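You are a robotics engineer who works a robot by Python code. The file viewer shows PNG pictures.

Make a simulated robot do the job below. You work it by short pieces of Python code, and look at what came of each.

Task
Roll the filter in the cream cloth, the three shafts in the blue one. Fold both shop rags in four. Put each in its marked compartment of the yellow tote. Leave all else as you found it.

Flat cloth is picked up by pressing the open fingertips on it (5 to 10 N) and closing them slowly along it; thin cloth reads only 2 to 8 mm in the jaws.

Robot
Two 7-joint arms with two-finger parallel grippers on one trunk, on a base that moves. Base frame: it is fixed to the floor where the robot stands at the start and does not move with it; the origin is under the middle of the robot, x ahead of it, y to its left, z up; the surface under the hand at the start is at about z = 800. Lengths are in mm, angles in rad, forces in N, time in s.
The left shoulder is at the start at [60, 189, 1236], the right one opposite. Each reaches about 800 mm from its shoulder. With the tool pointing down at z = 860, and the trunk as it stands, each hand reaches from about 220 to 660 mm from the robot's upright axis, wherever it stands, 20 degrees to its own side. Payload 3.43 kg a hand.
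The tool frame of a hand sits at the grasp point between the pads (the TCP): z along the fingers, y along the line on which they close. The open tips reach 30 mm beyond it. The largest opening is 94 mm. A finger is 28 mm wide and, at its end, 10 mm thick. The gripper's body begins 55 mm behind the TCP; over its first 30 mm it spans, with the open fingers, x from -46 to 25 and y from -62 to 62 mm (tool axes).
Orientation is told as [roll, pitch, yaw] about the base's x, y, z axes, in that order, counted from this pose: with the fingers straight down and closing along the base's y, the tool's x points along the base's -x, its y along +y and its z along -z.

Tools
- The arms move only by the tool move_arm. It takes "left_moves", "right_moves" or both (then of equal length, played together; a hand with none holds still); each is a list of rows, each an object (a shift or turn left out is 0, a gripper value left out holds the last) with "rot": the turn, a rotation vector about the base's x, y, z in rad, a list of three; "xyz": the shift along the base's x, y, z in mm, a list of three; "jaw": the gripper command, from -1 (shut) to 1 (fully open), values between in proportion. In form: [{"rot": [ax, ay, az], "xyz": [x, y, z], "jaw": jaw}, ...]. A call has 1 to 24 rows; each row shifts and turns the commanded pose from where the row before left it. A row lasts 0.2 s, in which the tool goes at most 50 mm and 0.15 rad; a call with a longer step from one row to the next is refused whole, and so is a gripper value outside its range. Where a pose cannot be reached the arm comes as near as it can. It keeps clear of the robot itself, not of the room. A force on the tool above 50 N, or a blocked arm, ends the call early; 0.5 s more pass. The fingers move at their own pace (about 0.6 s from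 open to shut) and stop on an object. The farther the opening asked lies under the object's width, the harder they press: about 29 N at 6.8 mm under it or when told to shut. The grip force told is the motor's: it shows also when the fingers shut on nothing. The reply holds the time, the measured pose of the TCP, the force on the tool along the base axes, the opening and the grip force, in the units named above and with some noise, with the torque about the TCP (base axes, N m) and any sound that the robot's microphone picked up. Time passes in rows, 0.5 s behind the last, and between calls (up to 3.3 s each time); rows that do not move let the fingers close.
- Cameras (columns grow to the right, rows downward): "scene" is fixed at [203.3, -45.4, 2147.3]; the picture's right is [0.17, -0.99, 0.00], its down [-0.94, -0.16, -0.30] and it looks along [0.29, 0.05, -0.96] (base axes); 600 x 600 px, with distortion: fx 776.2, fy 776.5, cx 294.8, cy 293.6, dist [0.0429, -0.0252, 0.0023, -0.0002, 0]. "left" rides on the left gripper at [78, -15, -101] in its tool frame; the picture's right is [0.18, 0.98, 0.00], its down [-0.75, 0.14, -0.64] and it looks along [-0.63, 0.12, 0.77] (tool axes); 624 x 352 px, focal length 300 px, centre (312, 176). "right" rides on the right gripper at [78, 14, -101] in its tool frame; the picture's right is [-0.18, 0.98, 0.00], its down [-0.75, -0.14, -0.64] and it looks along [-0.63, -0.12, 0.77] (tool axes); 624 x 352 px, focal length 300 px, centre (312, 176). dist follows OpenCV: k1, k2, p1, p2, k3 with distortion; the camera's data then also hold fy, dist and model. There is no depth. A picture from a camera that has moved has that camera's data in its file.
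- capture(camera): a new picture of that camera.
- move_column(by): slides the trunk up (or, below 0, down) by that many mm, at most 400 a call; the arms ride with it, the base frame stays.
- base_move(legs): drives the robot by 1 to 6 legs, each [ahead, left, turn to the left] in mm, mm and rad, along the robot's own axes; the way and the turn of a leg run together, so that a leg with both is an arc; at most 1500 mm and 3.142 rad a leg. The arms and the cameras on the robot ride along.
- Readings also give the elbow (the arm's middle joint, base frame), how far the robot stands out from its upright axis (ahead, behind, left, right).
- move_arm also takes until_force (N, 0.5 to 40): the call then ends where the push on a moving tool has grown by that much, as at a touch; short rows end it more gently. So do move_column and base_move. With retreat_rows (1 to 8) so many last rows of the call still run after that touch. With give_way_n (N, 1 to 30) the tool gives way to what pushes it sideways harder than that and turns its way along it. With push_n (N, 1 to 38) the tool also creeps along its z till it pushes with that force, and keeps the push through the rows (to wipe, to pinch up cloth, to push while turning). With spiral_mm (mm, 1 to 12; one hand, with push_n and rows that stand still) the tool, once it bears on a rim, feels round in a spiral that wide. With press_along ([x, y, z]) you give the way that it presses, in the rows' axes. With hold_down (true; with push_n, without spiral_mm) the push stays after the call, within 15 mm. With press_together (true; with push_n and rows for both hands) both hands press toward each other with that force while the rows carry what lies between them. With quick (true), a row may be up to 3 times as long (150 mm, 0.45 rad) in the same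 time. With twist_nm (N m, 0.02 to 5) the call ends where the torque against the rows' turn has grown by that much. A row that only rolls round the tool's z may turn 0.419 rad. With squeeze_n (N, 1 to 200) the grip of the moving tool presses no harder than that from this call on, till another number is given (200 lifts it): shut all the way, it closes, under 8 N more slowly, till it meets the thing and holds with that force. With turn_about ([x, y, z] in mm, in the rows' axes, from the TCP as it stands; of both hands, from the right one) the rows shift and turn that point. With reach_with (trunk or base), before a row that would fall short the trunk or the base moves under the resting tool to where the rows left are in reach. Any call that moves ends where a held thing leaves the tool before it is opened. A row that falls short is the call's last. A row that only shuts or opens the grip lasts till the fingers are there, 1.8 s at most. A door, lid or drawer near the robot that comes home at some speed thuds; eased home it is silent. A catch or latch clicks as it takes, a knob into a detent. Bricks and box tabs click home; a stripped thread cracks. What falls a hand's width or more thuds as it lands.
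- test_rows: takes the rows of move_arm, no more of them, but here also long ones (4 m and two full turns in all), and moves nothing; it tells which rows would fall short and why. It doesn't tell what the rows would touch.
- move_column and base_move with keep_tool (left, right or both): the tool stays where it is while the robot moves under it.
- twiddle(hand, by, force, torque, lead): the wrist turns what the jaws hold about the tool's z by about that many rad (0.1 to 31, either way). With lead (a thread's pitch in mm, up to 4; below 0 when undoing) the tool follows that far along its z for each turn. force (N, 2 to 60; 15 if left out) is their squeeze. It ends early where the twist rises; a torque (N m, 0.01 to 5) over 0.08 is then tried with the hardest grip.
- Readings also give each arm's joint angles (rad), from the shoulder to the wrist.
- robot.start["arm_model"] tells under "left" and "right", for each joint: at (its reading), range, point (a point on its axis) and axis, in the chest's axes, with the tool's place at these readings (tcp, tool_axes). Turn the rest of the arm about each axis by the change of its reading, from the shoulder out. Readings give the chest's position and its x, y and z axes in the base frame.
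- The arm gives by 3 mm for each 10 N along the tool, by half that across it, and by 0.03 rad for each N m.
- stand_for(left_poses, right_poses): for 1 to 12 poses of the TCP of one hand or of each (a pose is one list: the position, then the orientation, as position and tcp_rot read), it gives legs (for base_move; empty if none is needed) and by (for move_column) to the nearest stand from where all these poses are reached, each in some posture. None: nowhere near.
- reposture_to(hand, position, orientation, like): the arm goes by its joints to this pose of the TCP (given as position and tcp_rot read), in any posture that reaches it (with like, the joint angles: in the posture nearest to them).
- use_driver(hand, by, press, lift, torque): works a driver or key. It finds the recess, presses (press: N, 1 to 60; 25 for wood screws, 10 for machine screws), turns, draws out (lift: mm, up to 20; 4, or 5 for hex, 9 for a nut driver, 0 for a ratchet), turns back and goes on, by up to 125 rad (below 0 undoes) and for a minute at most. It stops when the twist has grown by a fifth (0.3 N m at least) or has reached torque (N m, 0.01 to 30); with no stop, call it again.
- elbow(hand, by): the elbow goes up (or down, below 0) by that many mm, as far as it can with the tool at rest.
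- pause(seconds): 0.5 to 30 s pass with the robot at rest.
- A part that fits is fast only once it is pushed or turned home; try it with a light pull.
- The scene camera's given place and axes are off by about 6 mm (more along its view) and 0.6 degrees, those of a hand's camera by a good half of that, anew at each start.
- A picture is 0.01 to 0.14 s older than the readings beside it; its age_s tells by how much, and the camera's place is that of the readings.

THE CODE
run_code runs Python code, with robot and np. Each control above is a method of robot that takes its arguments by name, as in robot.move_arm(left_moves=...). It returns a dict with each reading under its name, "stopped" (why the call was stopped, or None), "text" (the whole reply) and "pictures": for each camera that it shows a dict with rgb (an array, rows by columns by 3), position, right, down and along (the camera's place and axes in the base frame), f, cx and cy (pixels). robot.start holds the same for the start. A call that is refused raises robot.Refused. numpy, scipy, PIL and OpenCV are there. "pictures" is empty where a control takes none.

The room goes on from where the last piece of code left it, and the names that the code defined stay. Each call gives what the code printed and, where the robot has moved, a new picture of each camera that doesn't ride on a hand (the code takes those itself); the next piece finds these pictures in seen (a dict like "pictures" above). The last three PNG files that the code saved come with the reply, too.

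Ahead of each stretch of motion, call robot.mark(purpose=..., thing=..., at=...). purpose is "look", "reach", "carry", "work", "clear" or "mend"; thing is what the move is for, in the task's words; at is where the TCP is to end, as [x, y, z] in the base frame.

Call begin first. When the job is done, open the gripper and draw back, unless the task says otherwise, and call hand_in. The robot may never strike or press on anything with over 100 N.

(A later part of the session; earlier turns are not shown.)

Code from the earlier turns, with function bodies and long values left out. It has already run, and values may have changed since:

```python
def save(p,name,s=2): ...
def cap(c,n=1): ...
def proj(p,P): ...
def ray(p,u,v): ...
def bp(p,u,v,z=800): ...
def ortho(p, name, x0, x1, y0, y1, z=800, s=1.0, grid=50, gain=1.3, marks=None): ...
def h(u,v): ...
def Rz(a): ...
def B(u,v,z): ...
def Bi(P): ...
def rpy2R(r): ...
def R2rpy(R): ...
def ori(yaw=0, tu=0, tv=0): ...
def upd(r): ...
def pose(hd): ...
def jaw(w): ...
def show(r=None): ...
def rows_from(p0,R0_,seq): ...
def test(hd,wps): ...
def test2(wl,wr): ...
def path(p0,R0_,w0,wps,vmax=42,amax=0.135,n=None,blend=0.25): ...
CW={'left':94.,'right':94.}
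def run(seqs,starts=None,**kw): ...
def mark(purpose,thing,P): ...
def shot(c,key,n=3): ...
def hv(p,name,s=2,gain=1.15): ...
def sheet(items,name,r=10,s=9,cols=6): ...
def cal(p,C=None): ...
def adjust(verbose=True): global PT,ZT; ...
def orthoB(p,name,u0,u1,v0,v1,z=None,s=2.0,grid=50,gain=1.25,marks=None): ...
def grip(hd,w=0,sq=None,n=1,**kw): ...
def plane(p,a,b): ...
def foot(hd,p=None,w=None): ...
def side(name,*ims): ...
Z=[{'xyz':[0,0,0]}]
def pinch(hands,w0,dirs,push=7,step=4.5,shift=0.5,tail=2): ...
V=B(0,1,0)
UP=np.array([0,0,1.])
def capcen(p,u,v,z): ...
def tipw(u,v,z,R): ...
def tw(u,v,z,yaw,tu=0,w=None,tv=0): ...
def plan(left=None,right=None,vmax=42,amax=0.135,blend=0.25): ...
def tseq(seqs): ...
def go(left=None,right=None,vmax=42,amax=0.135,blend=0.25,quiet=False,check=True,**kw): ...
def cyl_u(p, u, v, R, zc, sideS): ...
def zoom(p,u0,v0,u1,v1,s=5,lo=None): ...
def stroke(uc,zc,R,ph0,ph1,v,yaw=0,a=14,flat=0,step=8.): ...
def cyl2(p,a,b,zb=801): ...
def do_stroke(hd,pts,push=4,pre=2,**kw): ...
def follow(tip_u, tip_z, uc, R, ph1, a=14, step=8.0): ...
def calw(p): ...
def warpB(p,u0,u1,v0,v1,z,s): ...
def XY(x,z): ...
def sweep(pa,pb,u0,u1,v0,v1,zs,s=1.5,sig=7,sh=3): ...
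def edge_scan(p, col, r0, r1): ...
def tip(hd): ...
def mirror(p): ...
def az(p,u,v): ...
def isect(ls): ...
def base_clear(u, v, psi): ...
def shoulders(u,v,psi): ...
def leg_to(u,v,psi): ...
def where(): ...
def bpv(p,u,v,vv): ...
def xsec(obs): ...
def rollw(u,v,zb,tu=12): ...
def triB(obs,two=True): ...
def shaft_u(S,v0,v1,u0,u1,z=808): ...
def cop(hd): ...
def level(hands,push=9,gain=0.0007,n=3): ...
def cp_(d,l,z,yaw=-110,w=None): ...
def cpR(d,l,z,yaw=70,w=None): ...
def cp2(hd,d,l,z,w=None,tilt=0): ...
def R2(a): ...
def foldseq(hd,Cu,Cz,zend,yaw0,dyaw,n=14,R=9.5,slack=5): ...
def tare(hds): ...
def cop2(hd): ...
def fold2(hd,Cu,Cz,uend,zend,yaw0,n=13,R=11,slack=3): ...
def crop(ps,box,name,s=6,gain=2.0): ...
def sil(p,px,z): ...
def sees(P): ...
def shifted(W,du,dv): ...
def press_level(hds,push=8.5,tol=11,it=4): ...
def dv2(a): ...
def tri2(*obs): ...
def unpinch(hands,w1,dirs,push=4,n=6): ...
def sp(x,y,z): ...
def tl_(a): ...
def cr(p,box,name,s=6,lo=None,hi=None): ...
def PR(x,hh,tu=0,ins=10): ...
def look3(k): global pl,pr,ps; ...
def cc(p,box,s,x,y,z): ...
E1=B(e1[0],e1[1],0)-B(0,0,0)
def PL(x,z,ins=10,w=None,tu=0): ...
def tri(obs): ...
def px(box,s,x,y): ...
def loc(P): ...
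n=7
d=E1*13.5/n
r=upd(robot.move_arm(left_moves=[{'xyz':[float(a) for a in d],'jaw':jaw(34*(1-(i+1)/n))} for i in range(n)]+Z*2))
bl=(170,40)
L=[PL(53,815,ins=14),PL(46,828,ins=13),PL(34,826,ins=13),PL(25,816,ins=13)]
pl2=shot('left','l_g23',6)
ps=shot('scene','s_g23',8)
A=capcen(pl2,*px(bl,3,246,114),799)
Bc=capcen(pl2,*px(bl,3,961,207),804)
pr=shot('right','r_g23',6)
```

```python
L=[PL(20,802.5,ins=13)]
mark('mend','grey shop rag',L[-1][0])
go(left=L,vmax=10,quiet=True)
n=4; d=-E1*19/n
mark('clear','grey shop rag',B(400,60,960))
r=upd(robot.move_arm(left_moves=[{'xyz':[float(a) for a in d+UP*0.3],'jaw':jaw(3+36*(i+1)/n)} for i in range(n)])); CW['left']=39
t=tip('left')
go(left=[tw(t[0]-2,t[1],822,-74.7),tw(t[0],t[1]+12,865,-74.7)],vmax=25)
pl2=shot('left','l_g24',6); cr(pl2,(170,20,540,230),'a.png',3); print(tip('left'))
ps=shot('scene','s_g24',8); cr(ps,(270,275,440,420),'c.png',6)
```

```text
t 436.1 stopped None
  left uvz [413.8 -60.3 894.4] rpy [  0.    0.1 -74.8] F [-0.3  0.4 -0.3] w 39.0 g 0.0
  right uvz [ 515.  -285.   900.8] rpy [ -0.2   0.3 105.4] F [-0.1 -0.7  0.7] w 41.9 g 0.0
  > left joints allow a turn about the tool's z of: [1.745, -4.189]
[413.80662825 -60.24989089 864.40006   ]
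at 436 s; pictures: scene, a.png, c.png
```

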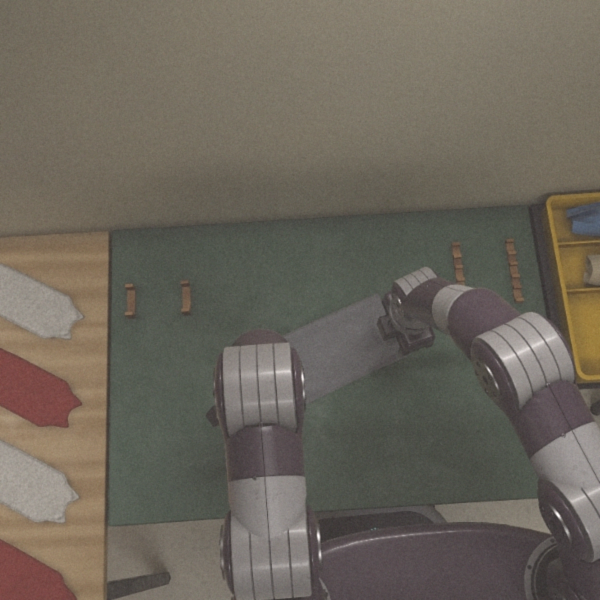

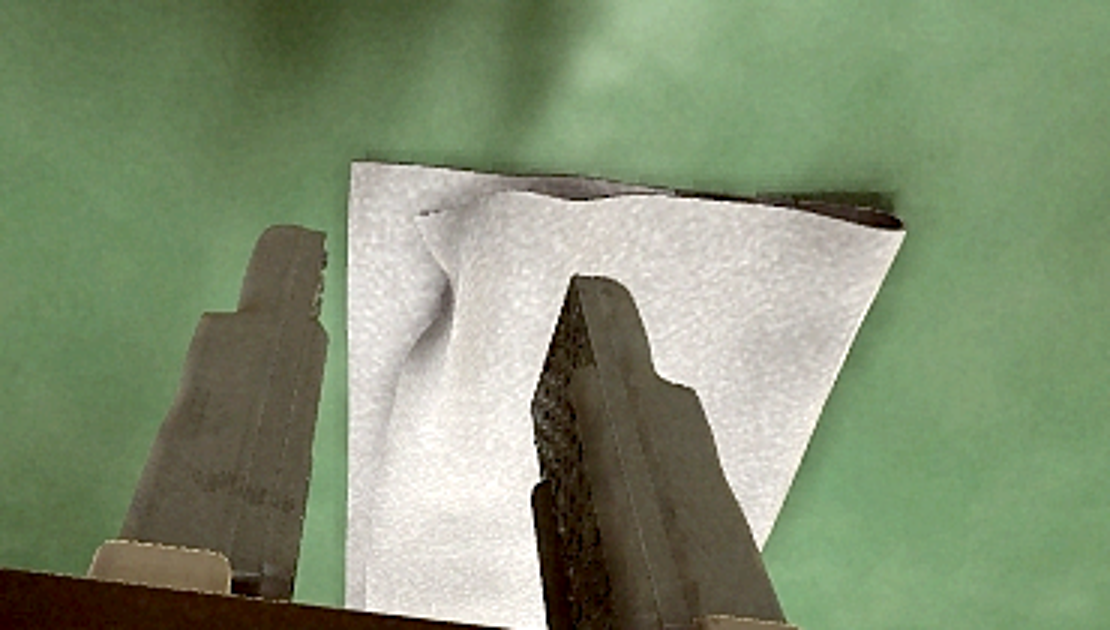

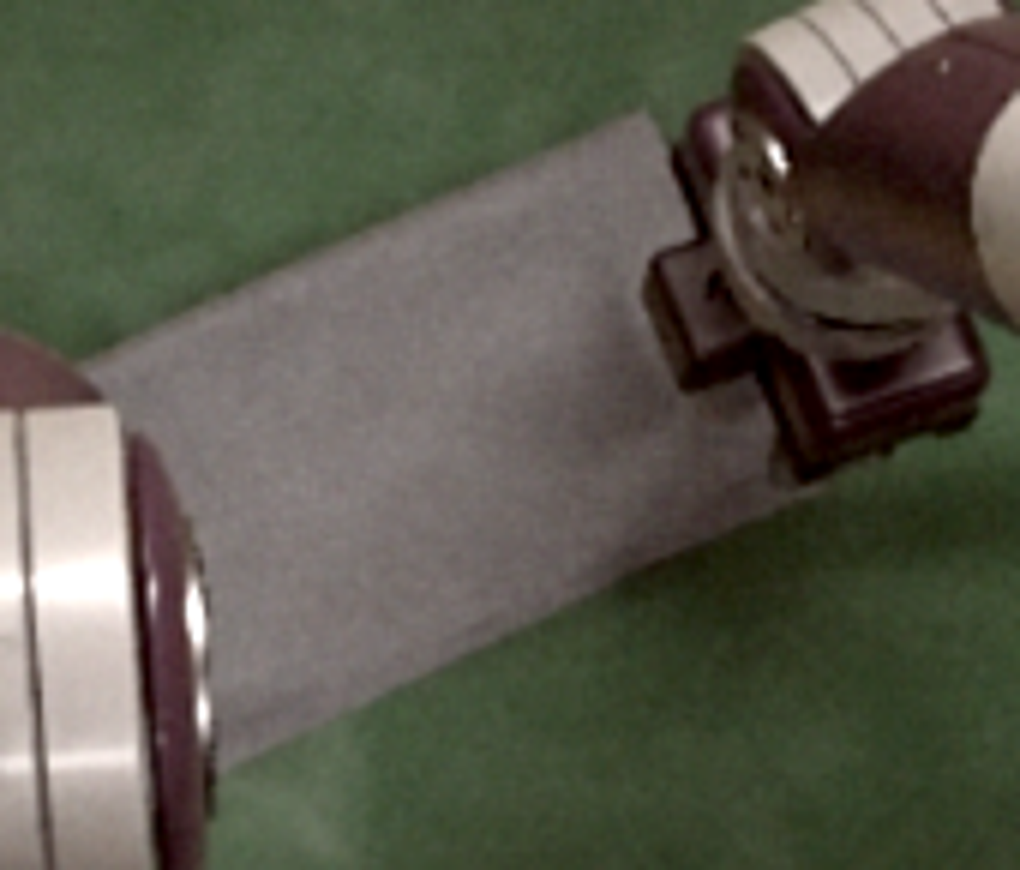

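```python
bl=(170,20)
A=capcen(pl2,*px(bl,3,352,161),799);Bc=capcen(pl2,*px(bl,3,906,231),803);T=capcen(pl2,*px(bl,3,420,213),803);print(A,Bc,T)
pr=shot('right','r_g24',6); cr(pr,(145,40,385,260),'b.png',4)
orthoB(ps,'o1.png',380,660,-360,-40,z=800,s=3,grid=25,gain=1.4)
```

```text
[396.1 -65.8 799. ] [515.8 -23.9 803. ] [414.2 -68.5 803. ]
at 436 s; pictures: b.png, o1.png
```

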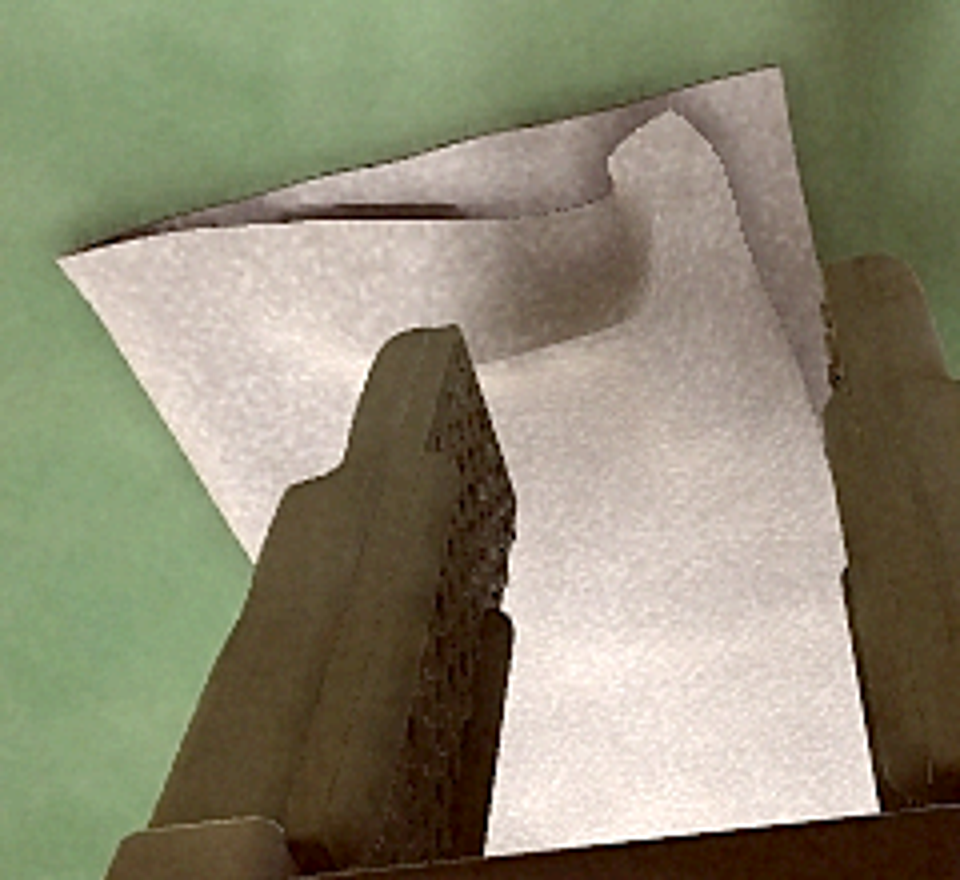

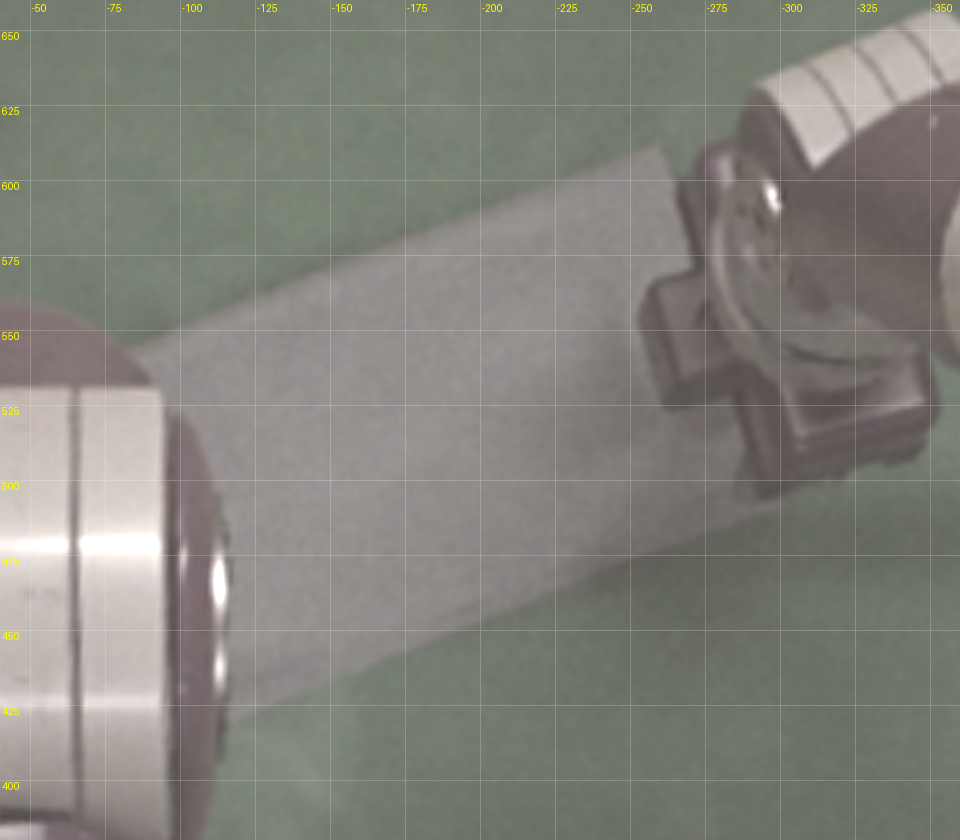

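```python
A2=capcen(pr,*px((145,40),4,779,66),804);B2=capcen(pr,*px((145,40),4,57,260),806);print(A2,B2)
off=np.array([9.5,-5,5])
cen=(A+off+Bc+off+A2+B2)/4; dd=((A2+B2)/2-(A+Bc)/2-off)[:2]; sk=np.degrees(np.arctan2(dd[0],-dd[1])); print(cen,sk,np.linalg.norm(dd))
L=[tw(410,20,915,-65,w=60),tw(395,130,950,-50,w=80)]
R=[tw(518,-245,880,65,w=50),tw(cen[0],cen[1],868,sk,w=58)]
mark('reach','grey shop rag',R[-1][0])
go(left=L,right=R,vmax=40)
pr=shot('right','r_g25',6); ps=shot('scene','s_g25',6); hv(pr,'b.png',gain=1.5)
orthoB(pr,'o2.png',380,660,-340,0,z=804,s=3,grid=25,gain=1.5,marks=foot('right'))
```

```text
[ 499.5 -305.   804. ] [ 618.9 -261.7  806. ]
[ 512.325 -166.6    805.5  ] 21.875407684432243 251.6173930792544
t 439.1 stopped None
  left uvz [395.8 130.2 979.7] rpy [  0.1   0.1 -49.5] F [ 0.1  0.3 -0.3] w 81.1 g 0.0
  right uvz [ 512.5 -166.1  897.6] rpy [-0.1 -0.1 22.4] F [ 0.3 -0.8  0.6] w 57.7 g 0.0
  > left joints allow a turn about the tool's z of: [1.571, -4.363]
  > right joints allow a turn about the tool's z of: [2.793, -3.142]
at 439 s; pictures: scene, b.png, o2.png
```

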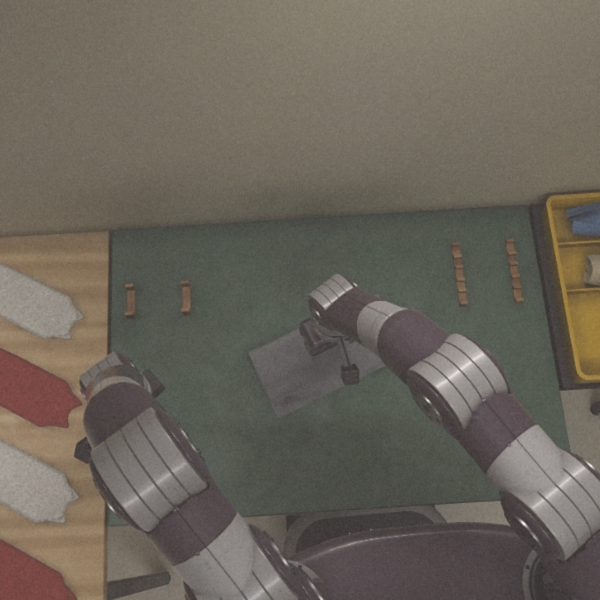

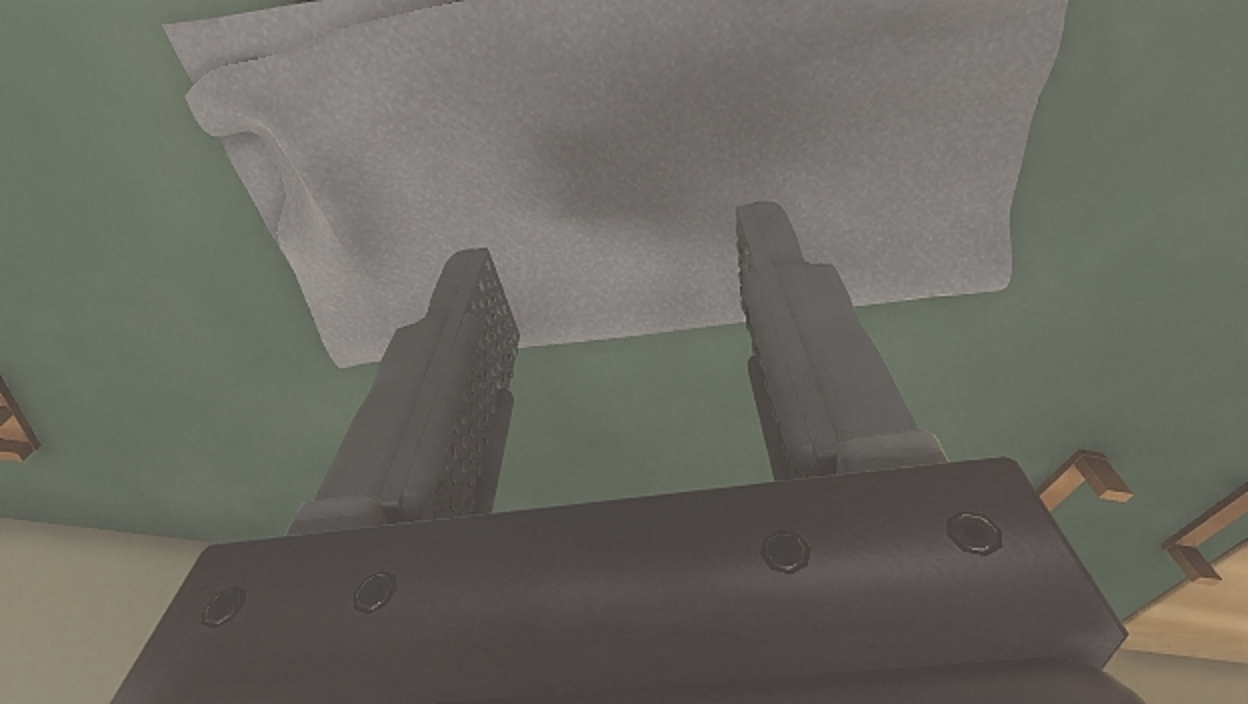

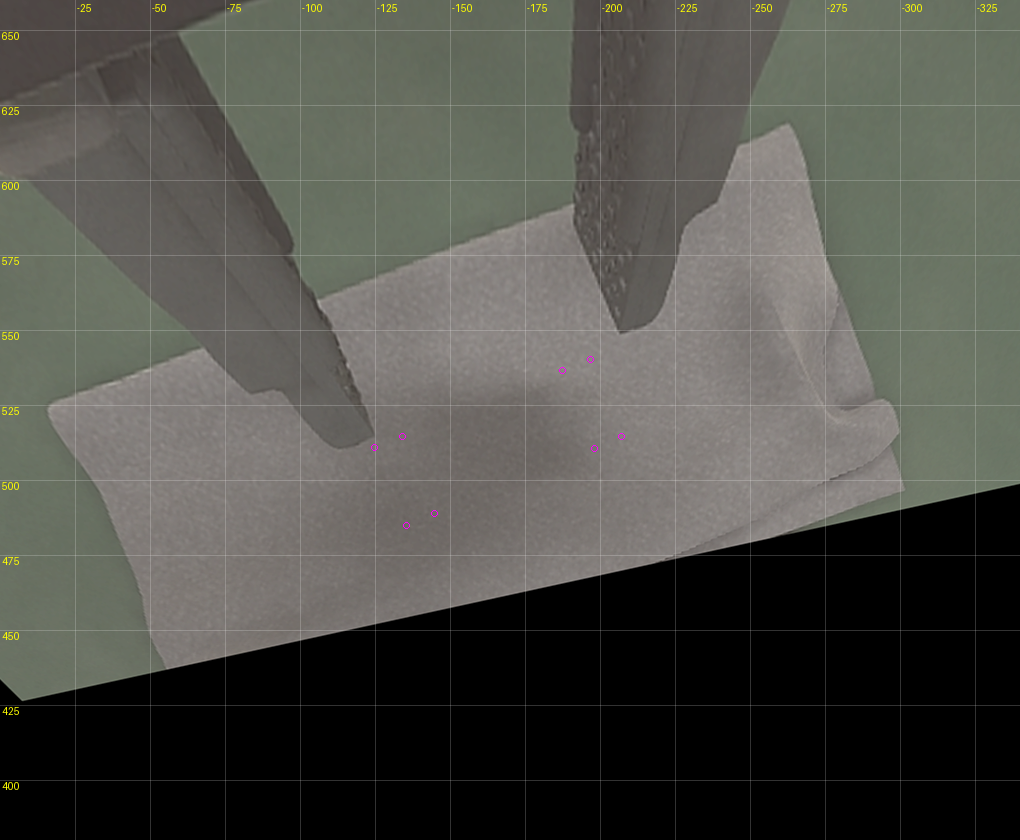

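```python
sk=20.0
R=[tw(509.4,-162.5,825,sk,w=58),tw(509.4,-162.5,807,sk,w=58)]
mark('reach','grey shop rag',R[-1][0])
go(right=R,vmax=25)
tare(['right'])
print(press_level(['right'],push=9.5)); print(tip('right'),cop2('right'))
```

```text
t 440.4 stopped None
  left uvz [395.8 130.3 979.6] rpy [  0.1   0.2 -49.5] F [-0.1  0.1 -0.3] w 81.1 g 0.0
  right uvz [ 508.6 -162.7  837.3] rpy [-0.2 -0.1 19.8] F [ 0.5 -0.6  0.1] w 57.7 g 0.0
  > right joints allow a turn about the tool's z of: [2.618, -3.142]
  cop {'right': (-5.0, 10.9, 11.1)} [[509.6, -162.5, 803.1]]
True
[ 509.6189785  -162.47632347  803.1003    ] (-5.0, 10.9, 11.1)
at 441 s; pictures: scene
```

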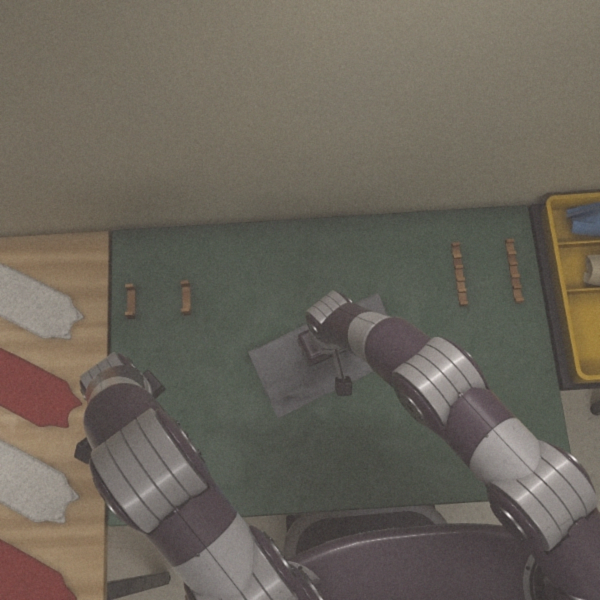

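```python
mark('work','grey shop rag',pose('right')[0])
pinch(['right'],58,{'right':np.zeros(3)},push=9.0)
pr=shot('right','r_g26',6); hv(pr,'b.png',gain=1.6); ps=shot('scene','s_g26',8); cr(ps,(230,275,420,430),'c.png',5)
```

```text
t 449.6 stopped None
  left uvz [395.5 130.3 979.7] rpy [  0.1   0.2 -49.5] F [-0.1  0.2 -0.3] w 81.1 g 0.0
  right uvz [ 510.  -162.2  833.3] rpy [-0.  -0.3 19.7] F [ 0.6 -0.   8.6] w 3.6 g 9.7
  > right joints allow a turn about the tool's z of: [2.618, -3.142]
at 450 s; pictures: scene, b.png, c.png
```

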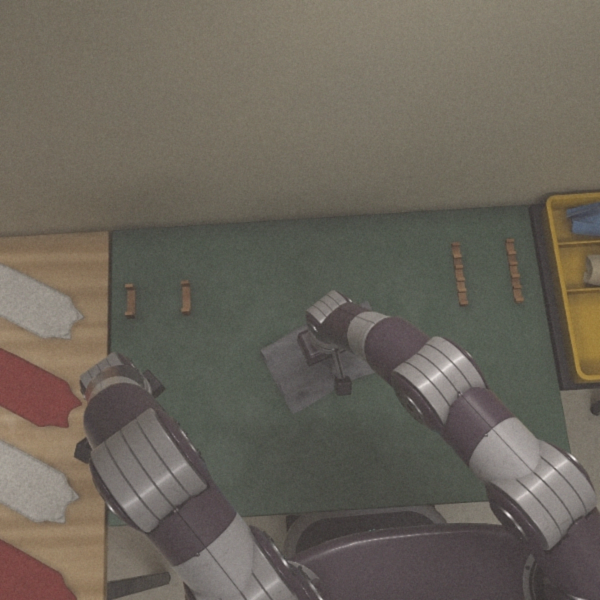

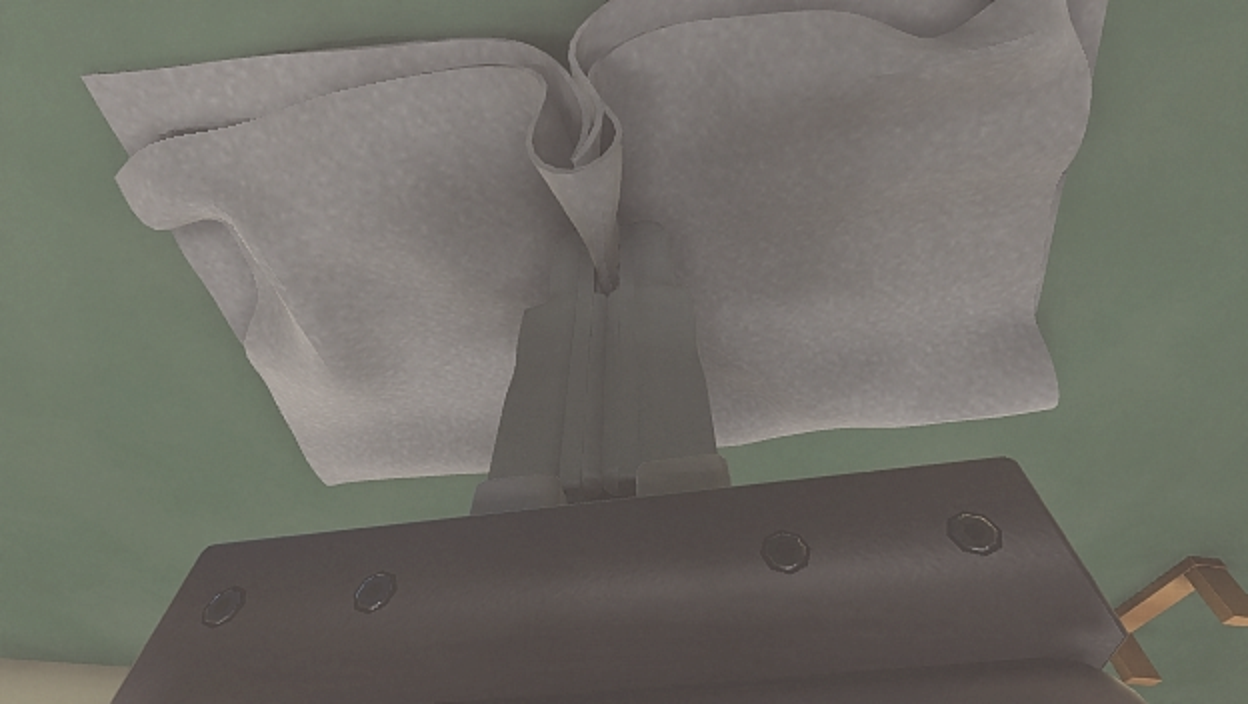

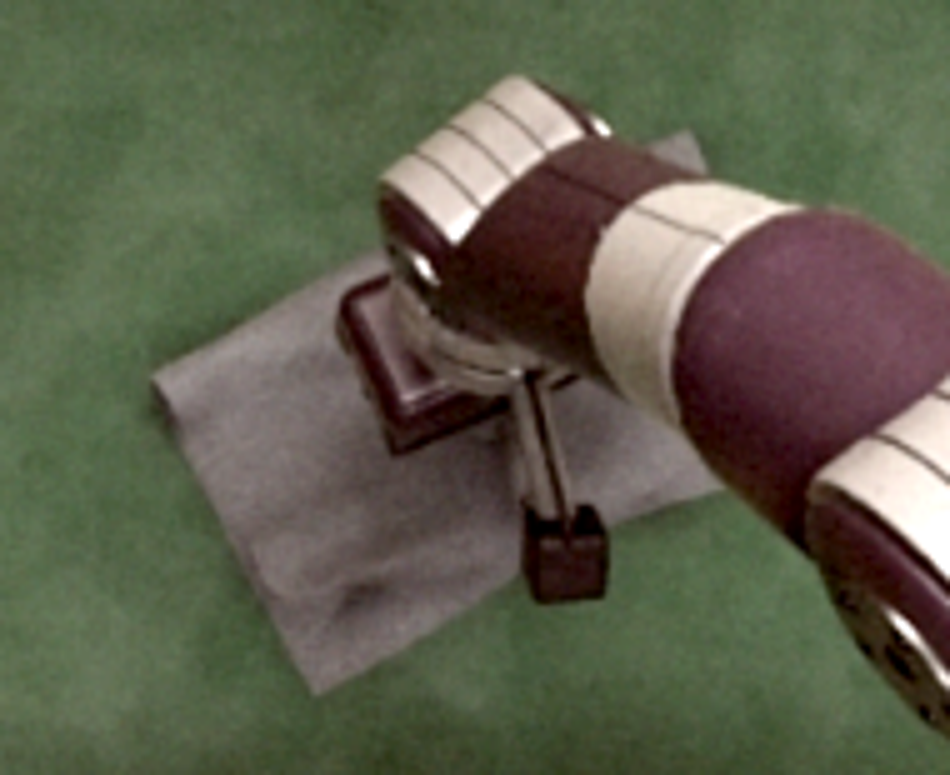

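```python
E2=np.array([-np.sin(np.radians(20)),np.cos(np.radians(20))]);t=tip('right')
for q in [(82,76),(1103,10),(1037,318),(328,484),(250,350)]: 
    P=capcen(pr,*q,805); print(q,P,((P-t)[:2]@E2).round(1))
R=[tw(510,-162,860,20),tw(510,-166,925,18),tw(509,-230,970,12),tw(507,-400,978,2),tw(506,-490,978,0)]
mark('carry','grey shop rag',B(508,-728,846))
go(right=R,vmax=30)
pr=shot('right','r_g27',6); hv(pr,'b.png',gain=1.6); ps=shot('scene','s_g27',8)
pl=shot('left','l_g27',4); hv(pl,'a.png',gain=1.4)
```

```text
(82, 76) [ 480.7 -271.6  805. ] -92.8
(1103, 10) [437.8 -83.3 805. ] 98.8
(1037, 318) [503.2 -53.9 805. ] 104.1
(328, 484) [ 602.2 -242.4  805. ] -106.9
(250, 350) [ 547.3 -254.8  805. ] -99.8
t 453.4 stopped None
  left uvz [395.8 129.5 980.1] rpy [  0.1   0.2 -49.5] F [-0.2  0.  -0.4] w 81.1 g 0.0
  right uvz [ 506.  -491.  1003.6] rpy [0.1 0.5 0.2] F [ 0.2 -1.   0.6] w 3.6 g 9.4
  > right joints allow a turn about the tool's z of: [3.142, -2.793]
at 454 s; pictures: scene, b.png, a.png
```

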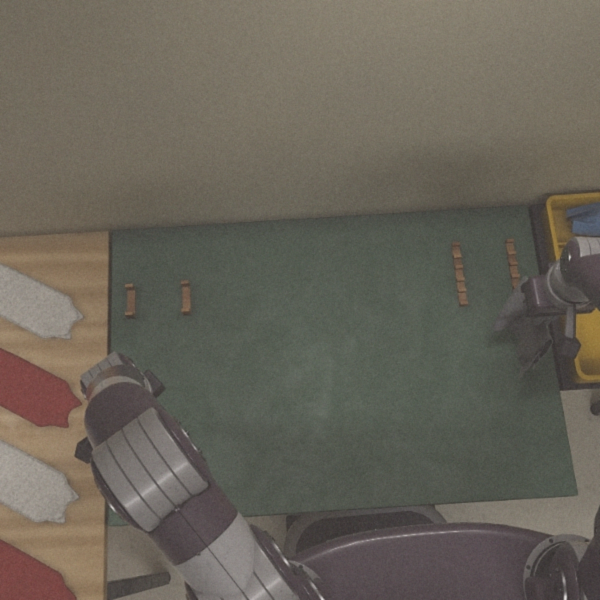

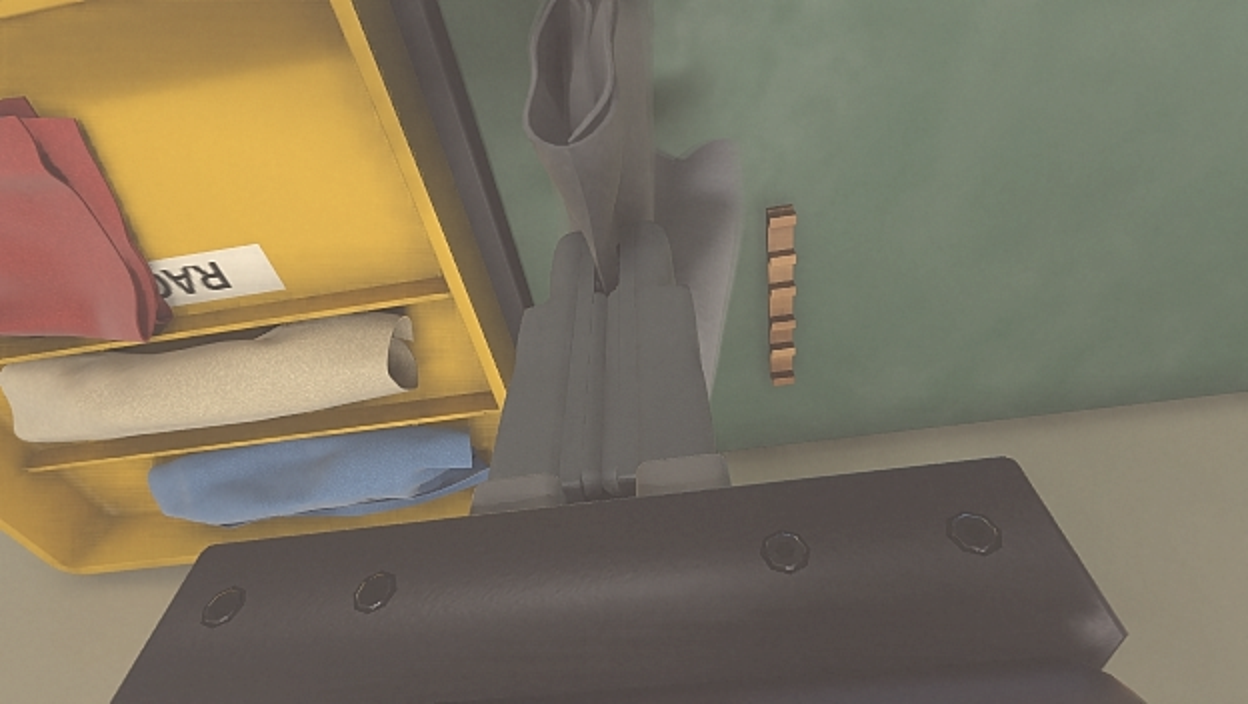

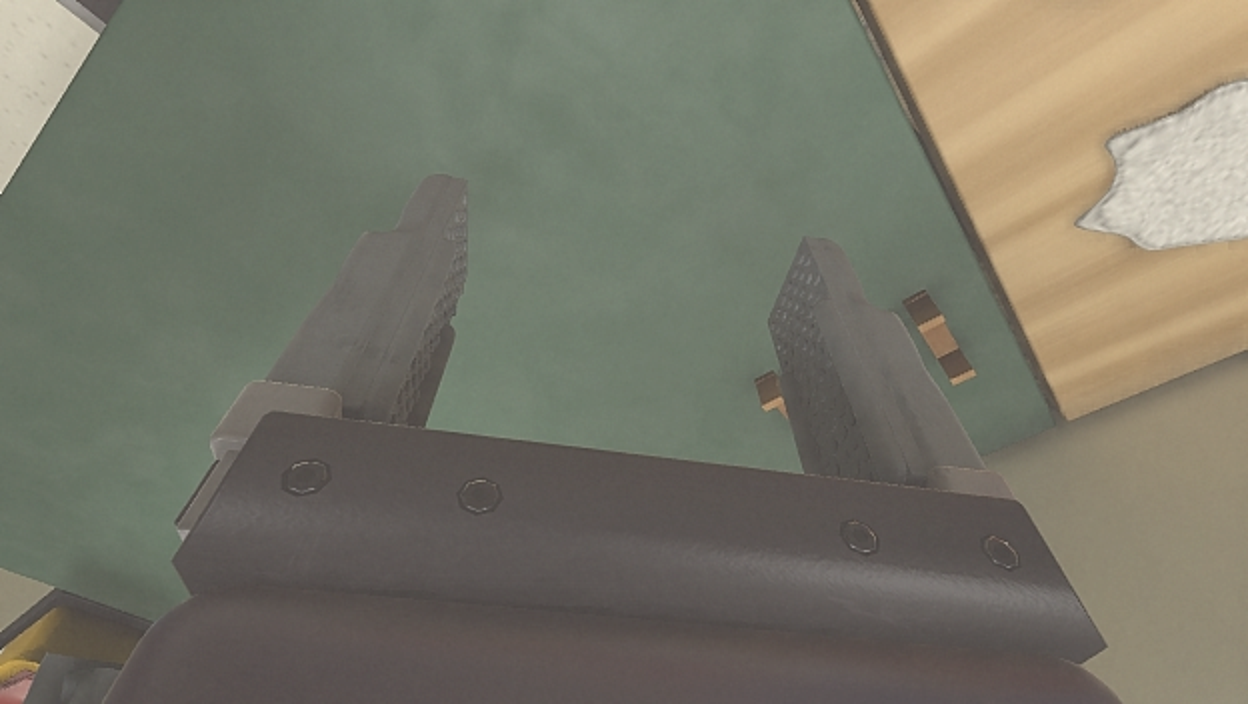

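```python
cr(ps,(470,250,600,400),'c.png',6)
orthoB(pr,'o2.png',400,720,-860,-540,z=806,s=3,grid=25,gain=1.2)
cr(pl,(0,290,110,352),'a.png',9)
```

```text
at 454 s; pictures: c.png, o2.png, a.png
```

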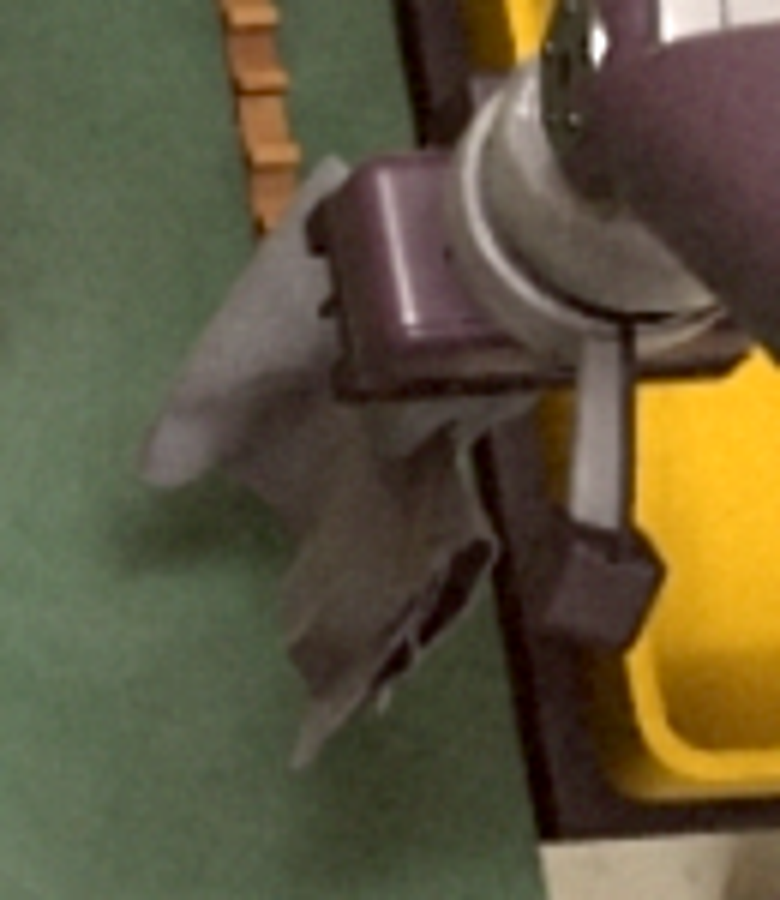

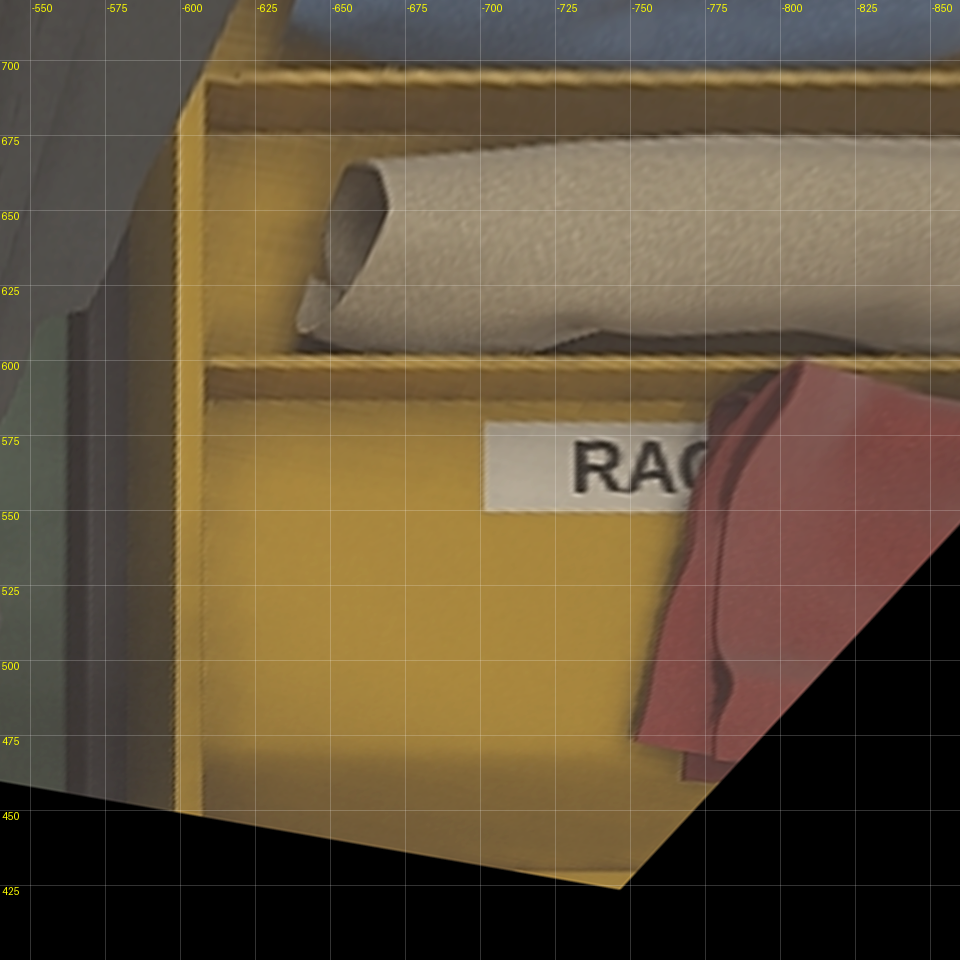

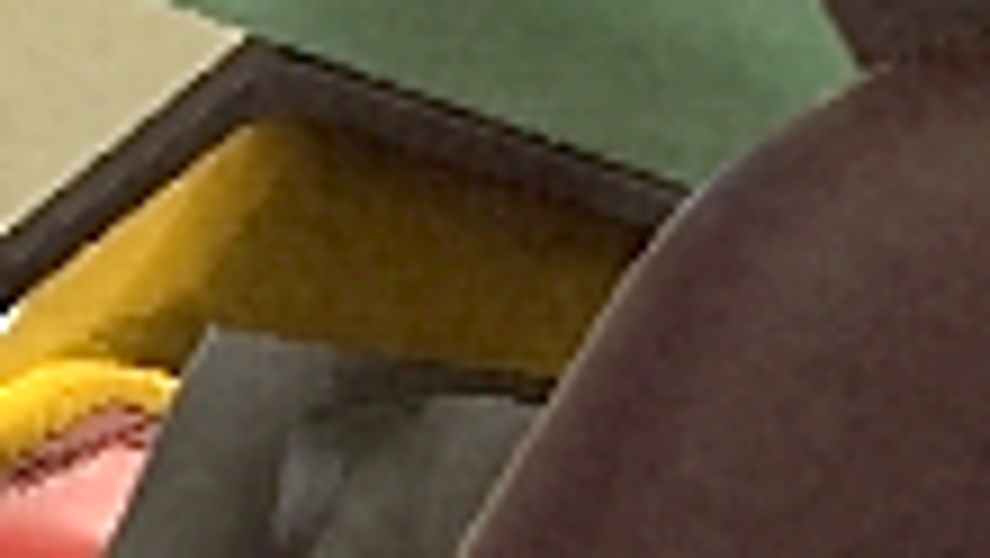

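```python
def lay(tv): return [tw(508,-545,960,0,tv=tv*0.1),tw(508,-590,930,0,tv=tv*0.3),tw(508,-640,898,0,tv=tv*0.6),tw(509,-690,862,0,tv=tv*0.9),tw(509,-712,835,0,tv=tv),tw(509,-722,817,0,tv=tv)]
for tv in (25,15,8,0,-10):
    print(tv,tseq(plan(None,lay(tv),vmax=18))[:330])
print(capcen(ps,2*520,2*378,875) if False else Bi(bp(cal(ps),520,378,875)), Bi(bp(cal(ps),494,328,880)),Bi(bp(cal(ps),526,276,950)))
```

```text
25 right hand would fall short: row 14, 15, 16, 17 (row 14: joint 3, 6 at its end (1 is at the shoulder); short by 10.0 mm and 0.035 rad; another posture of the arm reaches the last pose; with reach_with the robot looks for a place from which the rows are in reach)
15 every row is in reach
8 every row is in reach
0 every row is in reach
-10 every row is in reach
[ 425.89183368 -469.7529791   875.        ] [ 511.92764768 -438.32611535  880.        ] [ 577.11449157 -482.86954331  950.        ]
at 454 s; pictures: scene
```

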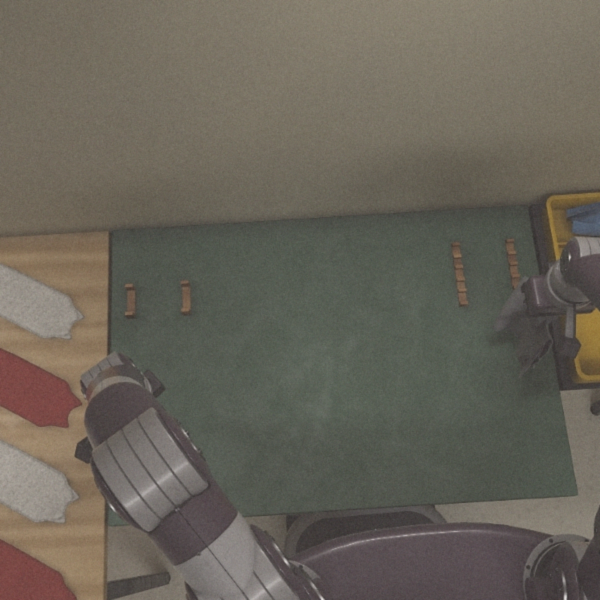

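```python
R=lay(15)[:-1]+[tw(509,-717,826,0,tv=15)]
mark('carry','grey shop rag',R[-1][0])
go(right=R,vmax=18)
pr=shot('right','r_g28',6); hv(pr,'b.png',gain=1.3); ps=shot('scene','s_g28',8); cr(ps,(500,180,600,400),'c.png',5); print(tip('right'))
```

```text
t 458.3 stopped None
  left uvz [395.6 128.8 980.5] rpy [  0.2   0.2 -49.5] F [-0.1  0.1 -0.4] w 81.1 g 0.2
  right uvz [ 508.7 -724.4  855.2] rpy [15.1 -0.1 -0.3] F [ 0.1 -0.5  0.8] w 3.6 g 10.0
  > right joints allow a turn about the tool's z of: [3.84, -2.094]
[ 508.75735174 -716.58160291  826.23162627]
at 458 s; pictures: scene, b.png, c.png
```

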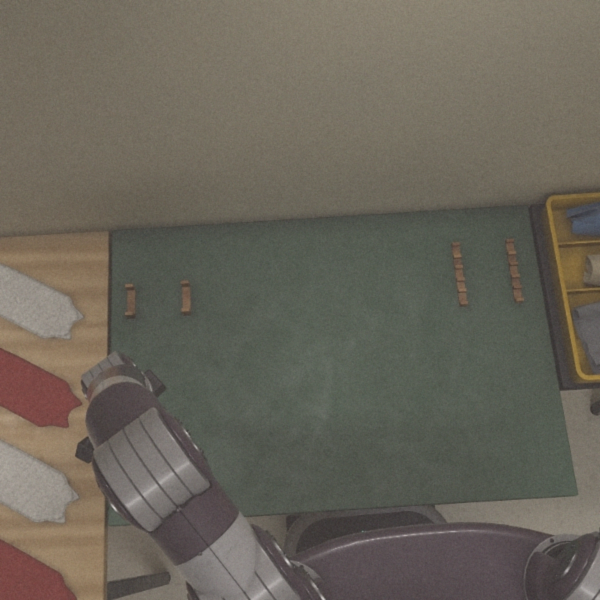

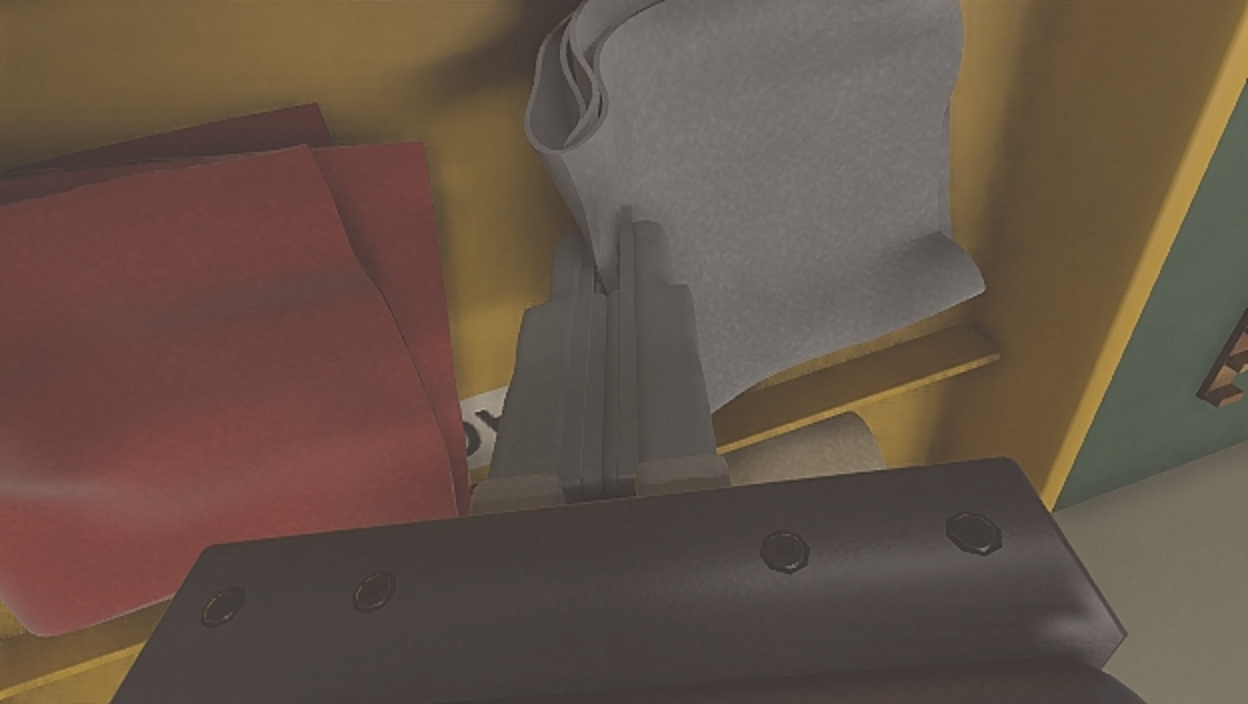

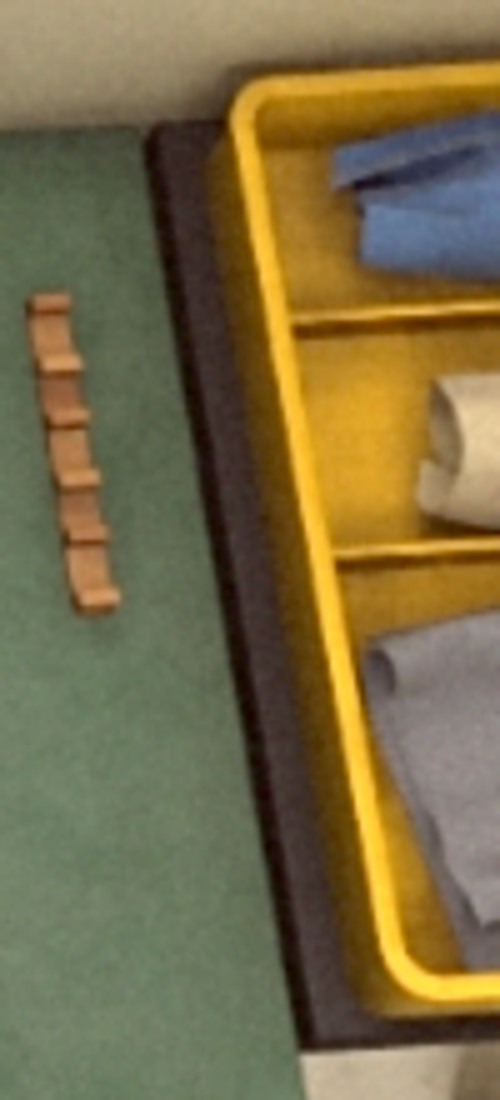

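```python
orthoB(pr,'o2.png',400,620,-820,-560,z=808,s=3.5,grid=25,gain=1.3,marks=foot('right'))
orthoB(ps,'o1.png',400,620,-700,-540,z=803,s=3.5,grid=25,gain=1.3)
```

```text
at 458 s; pictures: o2.png, o1.png
```

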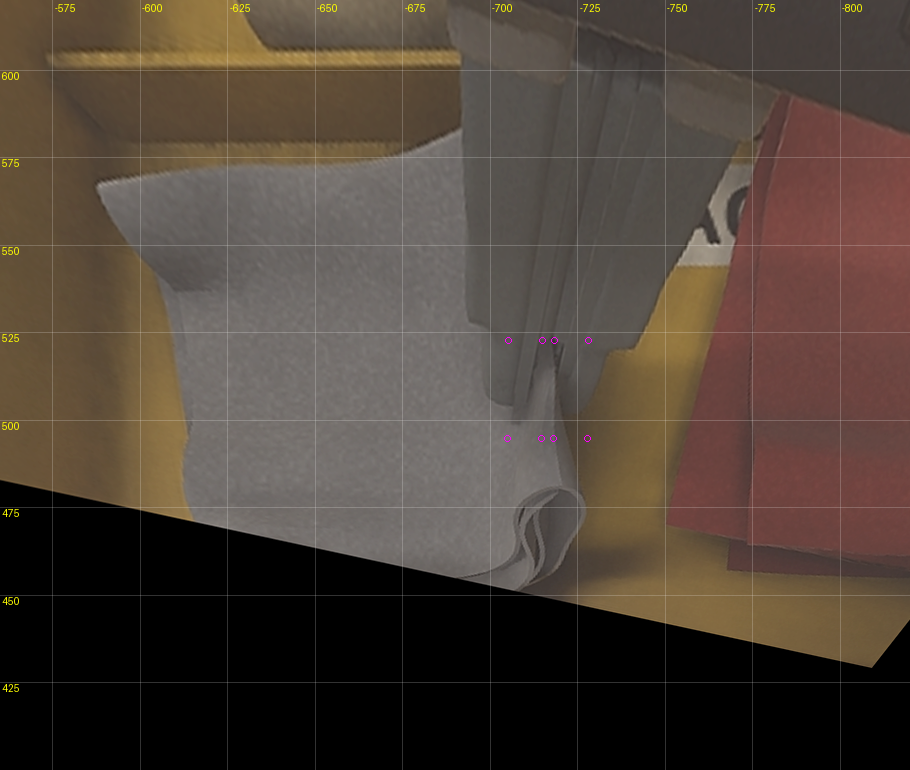

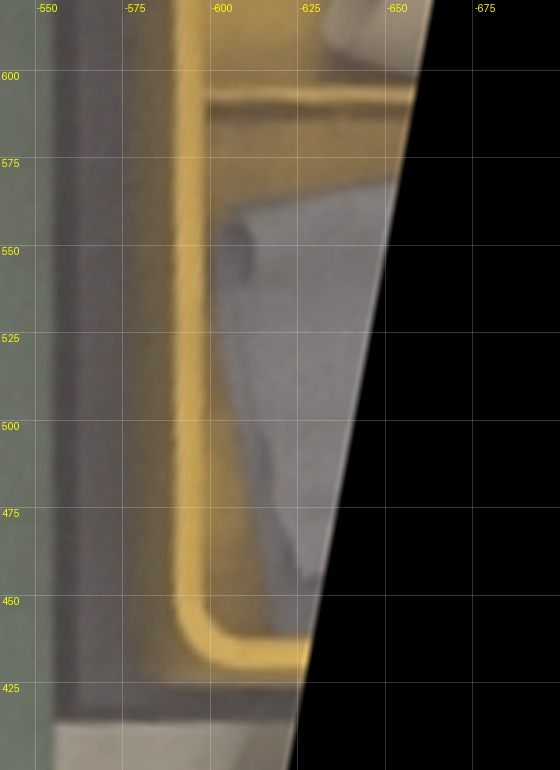

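```python
R=[tw(513,-725,816,0,tv=15)]
mark('carry','grey shop rag',R[-1][0])
go(right=R,vmax=8)
mark('clear','grey shop rag',B(440,-700,995))
ups=[1,2,2,3,4]
rows=[{'xyz':[float(a) for a in -V*5+UP*ups[i]],'jaw':jaw(4+24*(i+1)/5)} for i in range(5)]
r=upd(robot.move_arm(right_moves=rows)); CW['right']=28; show(r)
t=tip('right')
go(right=[tw(t[0],t[1]-14,846,0,tv=12),tw(t[0]-5,t[1]-14,885,0,tv=8),tw(470,-735,940,0,tv=2,w=60),tw(440,-700,965,0,w=85)],vmax=28)
pr=shot('right','r_g29',6); hv(pr,'b.png',gain=1.25); ps=shot('scene','s_g29',8); cr(ps,(500,180,600,400),'c.png',5)
orthoB(pr,'o2.png',400,780,-960,-560,z=808,s=2.5,grid=50,gain=1.25)
```

```text
t 459.2 stopped None
  left uvz [395.4 129.  980.5] rpy [  0.2   0.2 -49.5] F [-0.2 -0.3 -0.4] w 81.1 g 0.0
  right uvz [ 512.2 -732.5  845.4] rpy [15.2  0.  -0.3] F [-0.  -0.2  1. ] w 3.6 g 9.3
  > right joints allow a turn about the tool's z of: [3.84, -2.094]
t 460.0 stopped None
  left uvz [395.5 128.7 980.5] rpy [  0.2   0.2 -49.5] F [-0.2  0.3 -0.4] w 81.1 g 0.0
  right uvz [ 512.5 -743.   848.1] rpy [14.9  0.1  0.1] F [ 0.3 -0.2  0.6] w 18.2 g 0.1
  > right hand out of reach, approached as far as the arm can: row 3 (row 3: joint 6 at its end (1 is at the shoulder); short by 6.0 mm and 0.0 rad)
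  > right joints allow a turn about the tool's z of: [3.84, -2.094]
t 462.2 stopped None
  left uvz [395.7 129.  980.4] rpy [  0.2   0.2 -49.7] F [-0.  -0.1 -0.2] w 81.1 g 0.0
  right uvz [ 440.2 -700.3  995.1] rpy [-0.3  0.3  0. ] F [ 0.2 -0.7  0.1] w 85.3 g 0.0
  > right joints allow a turn about the tool's z of: [3.665, -2.269]
at 462 s; pictures: scene, b.png, c.png, o2.png
```

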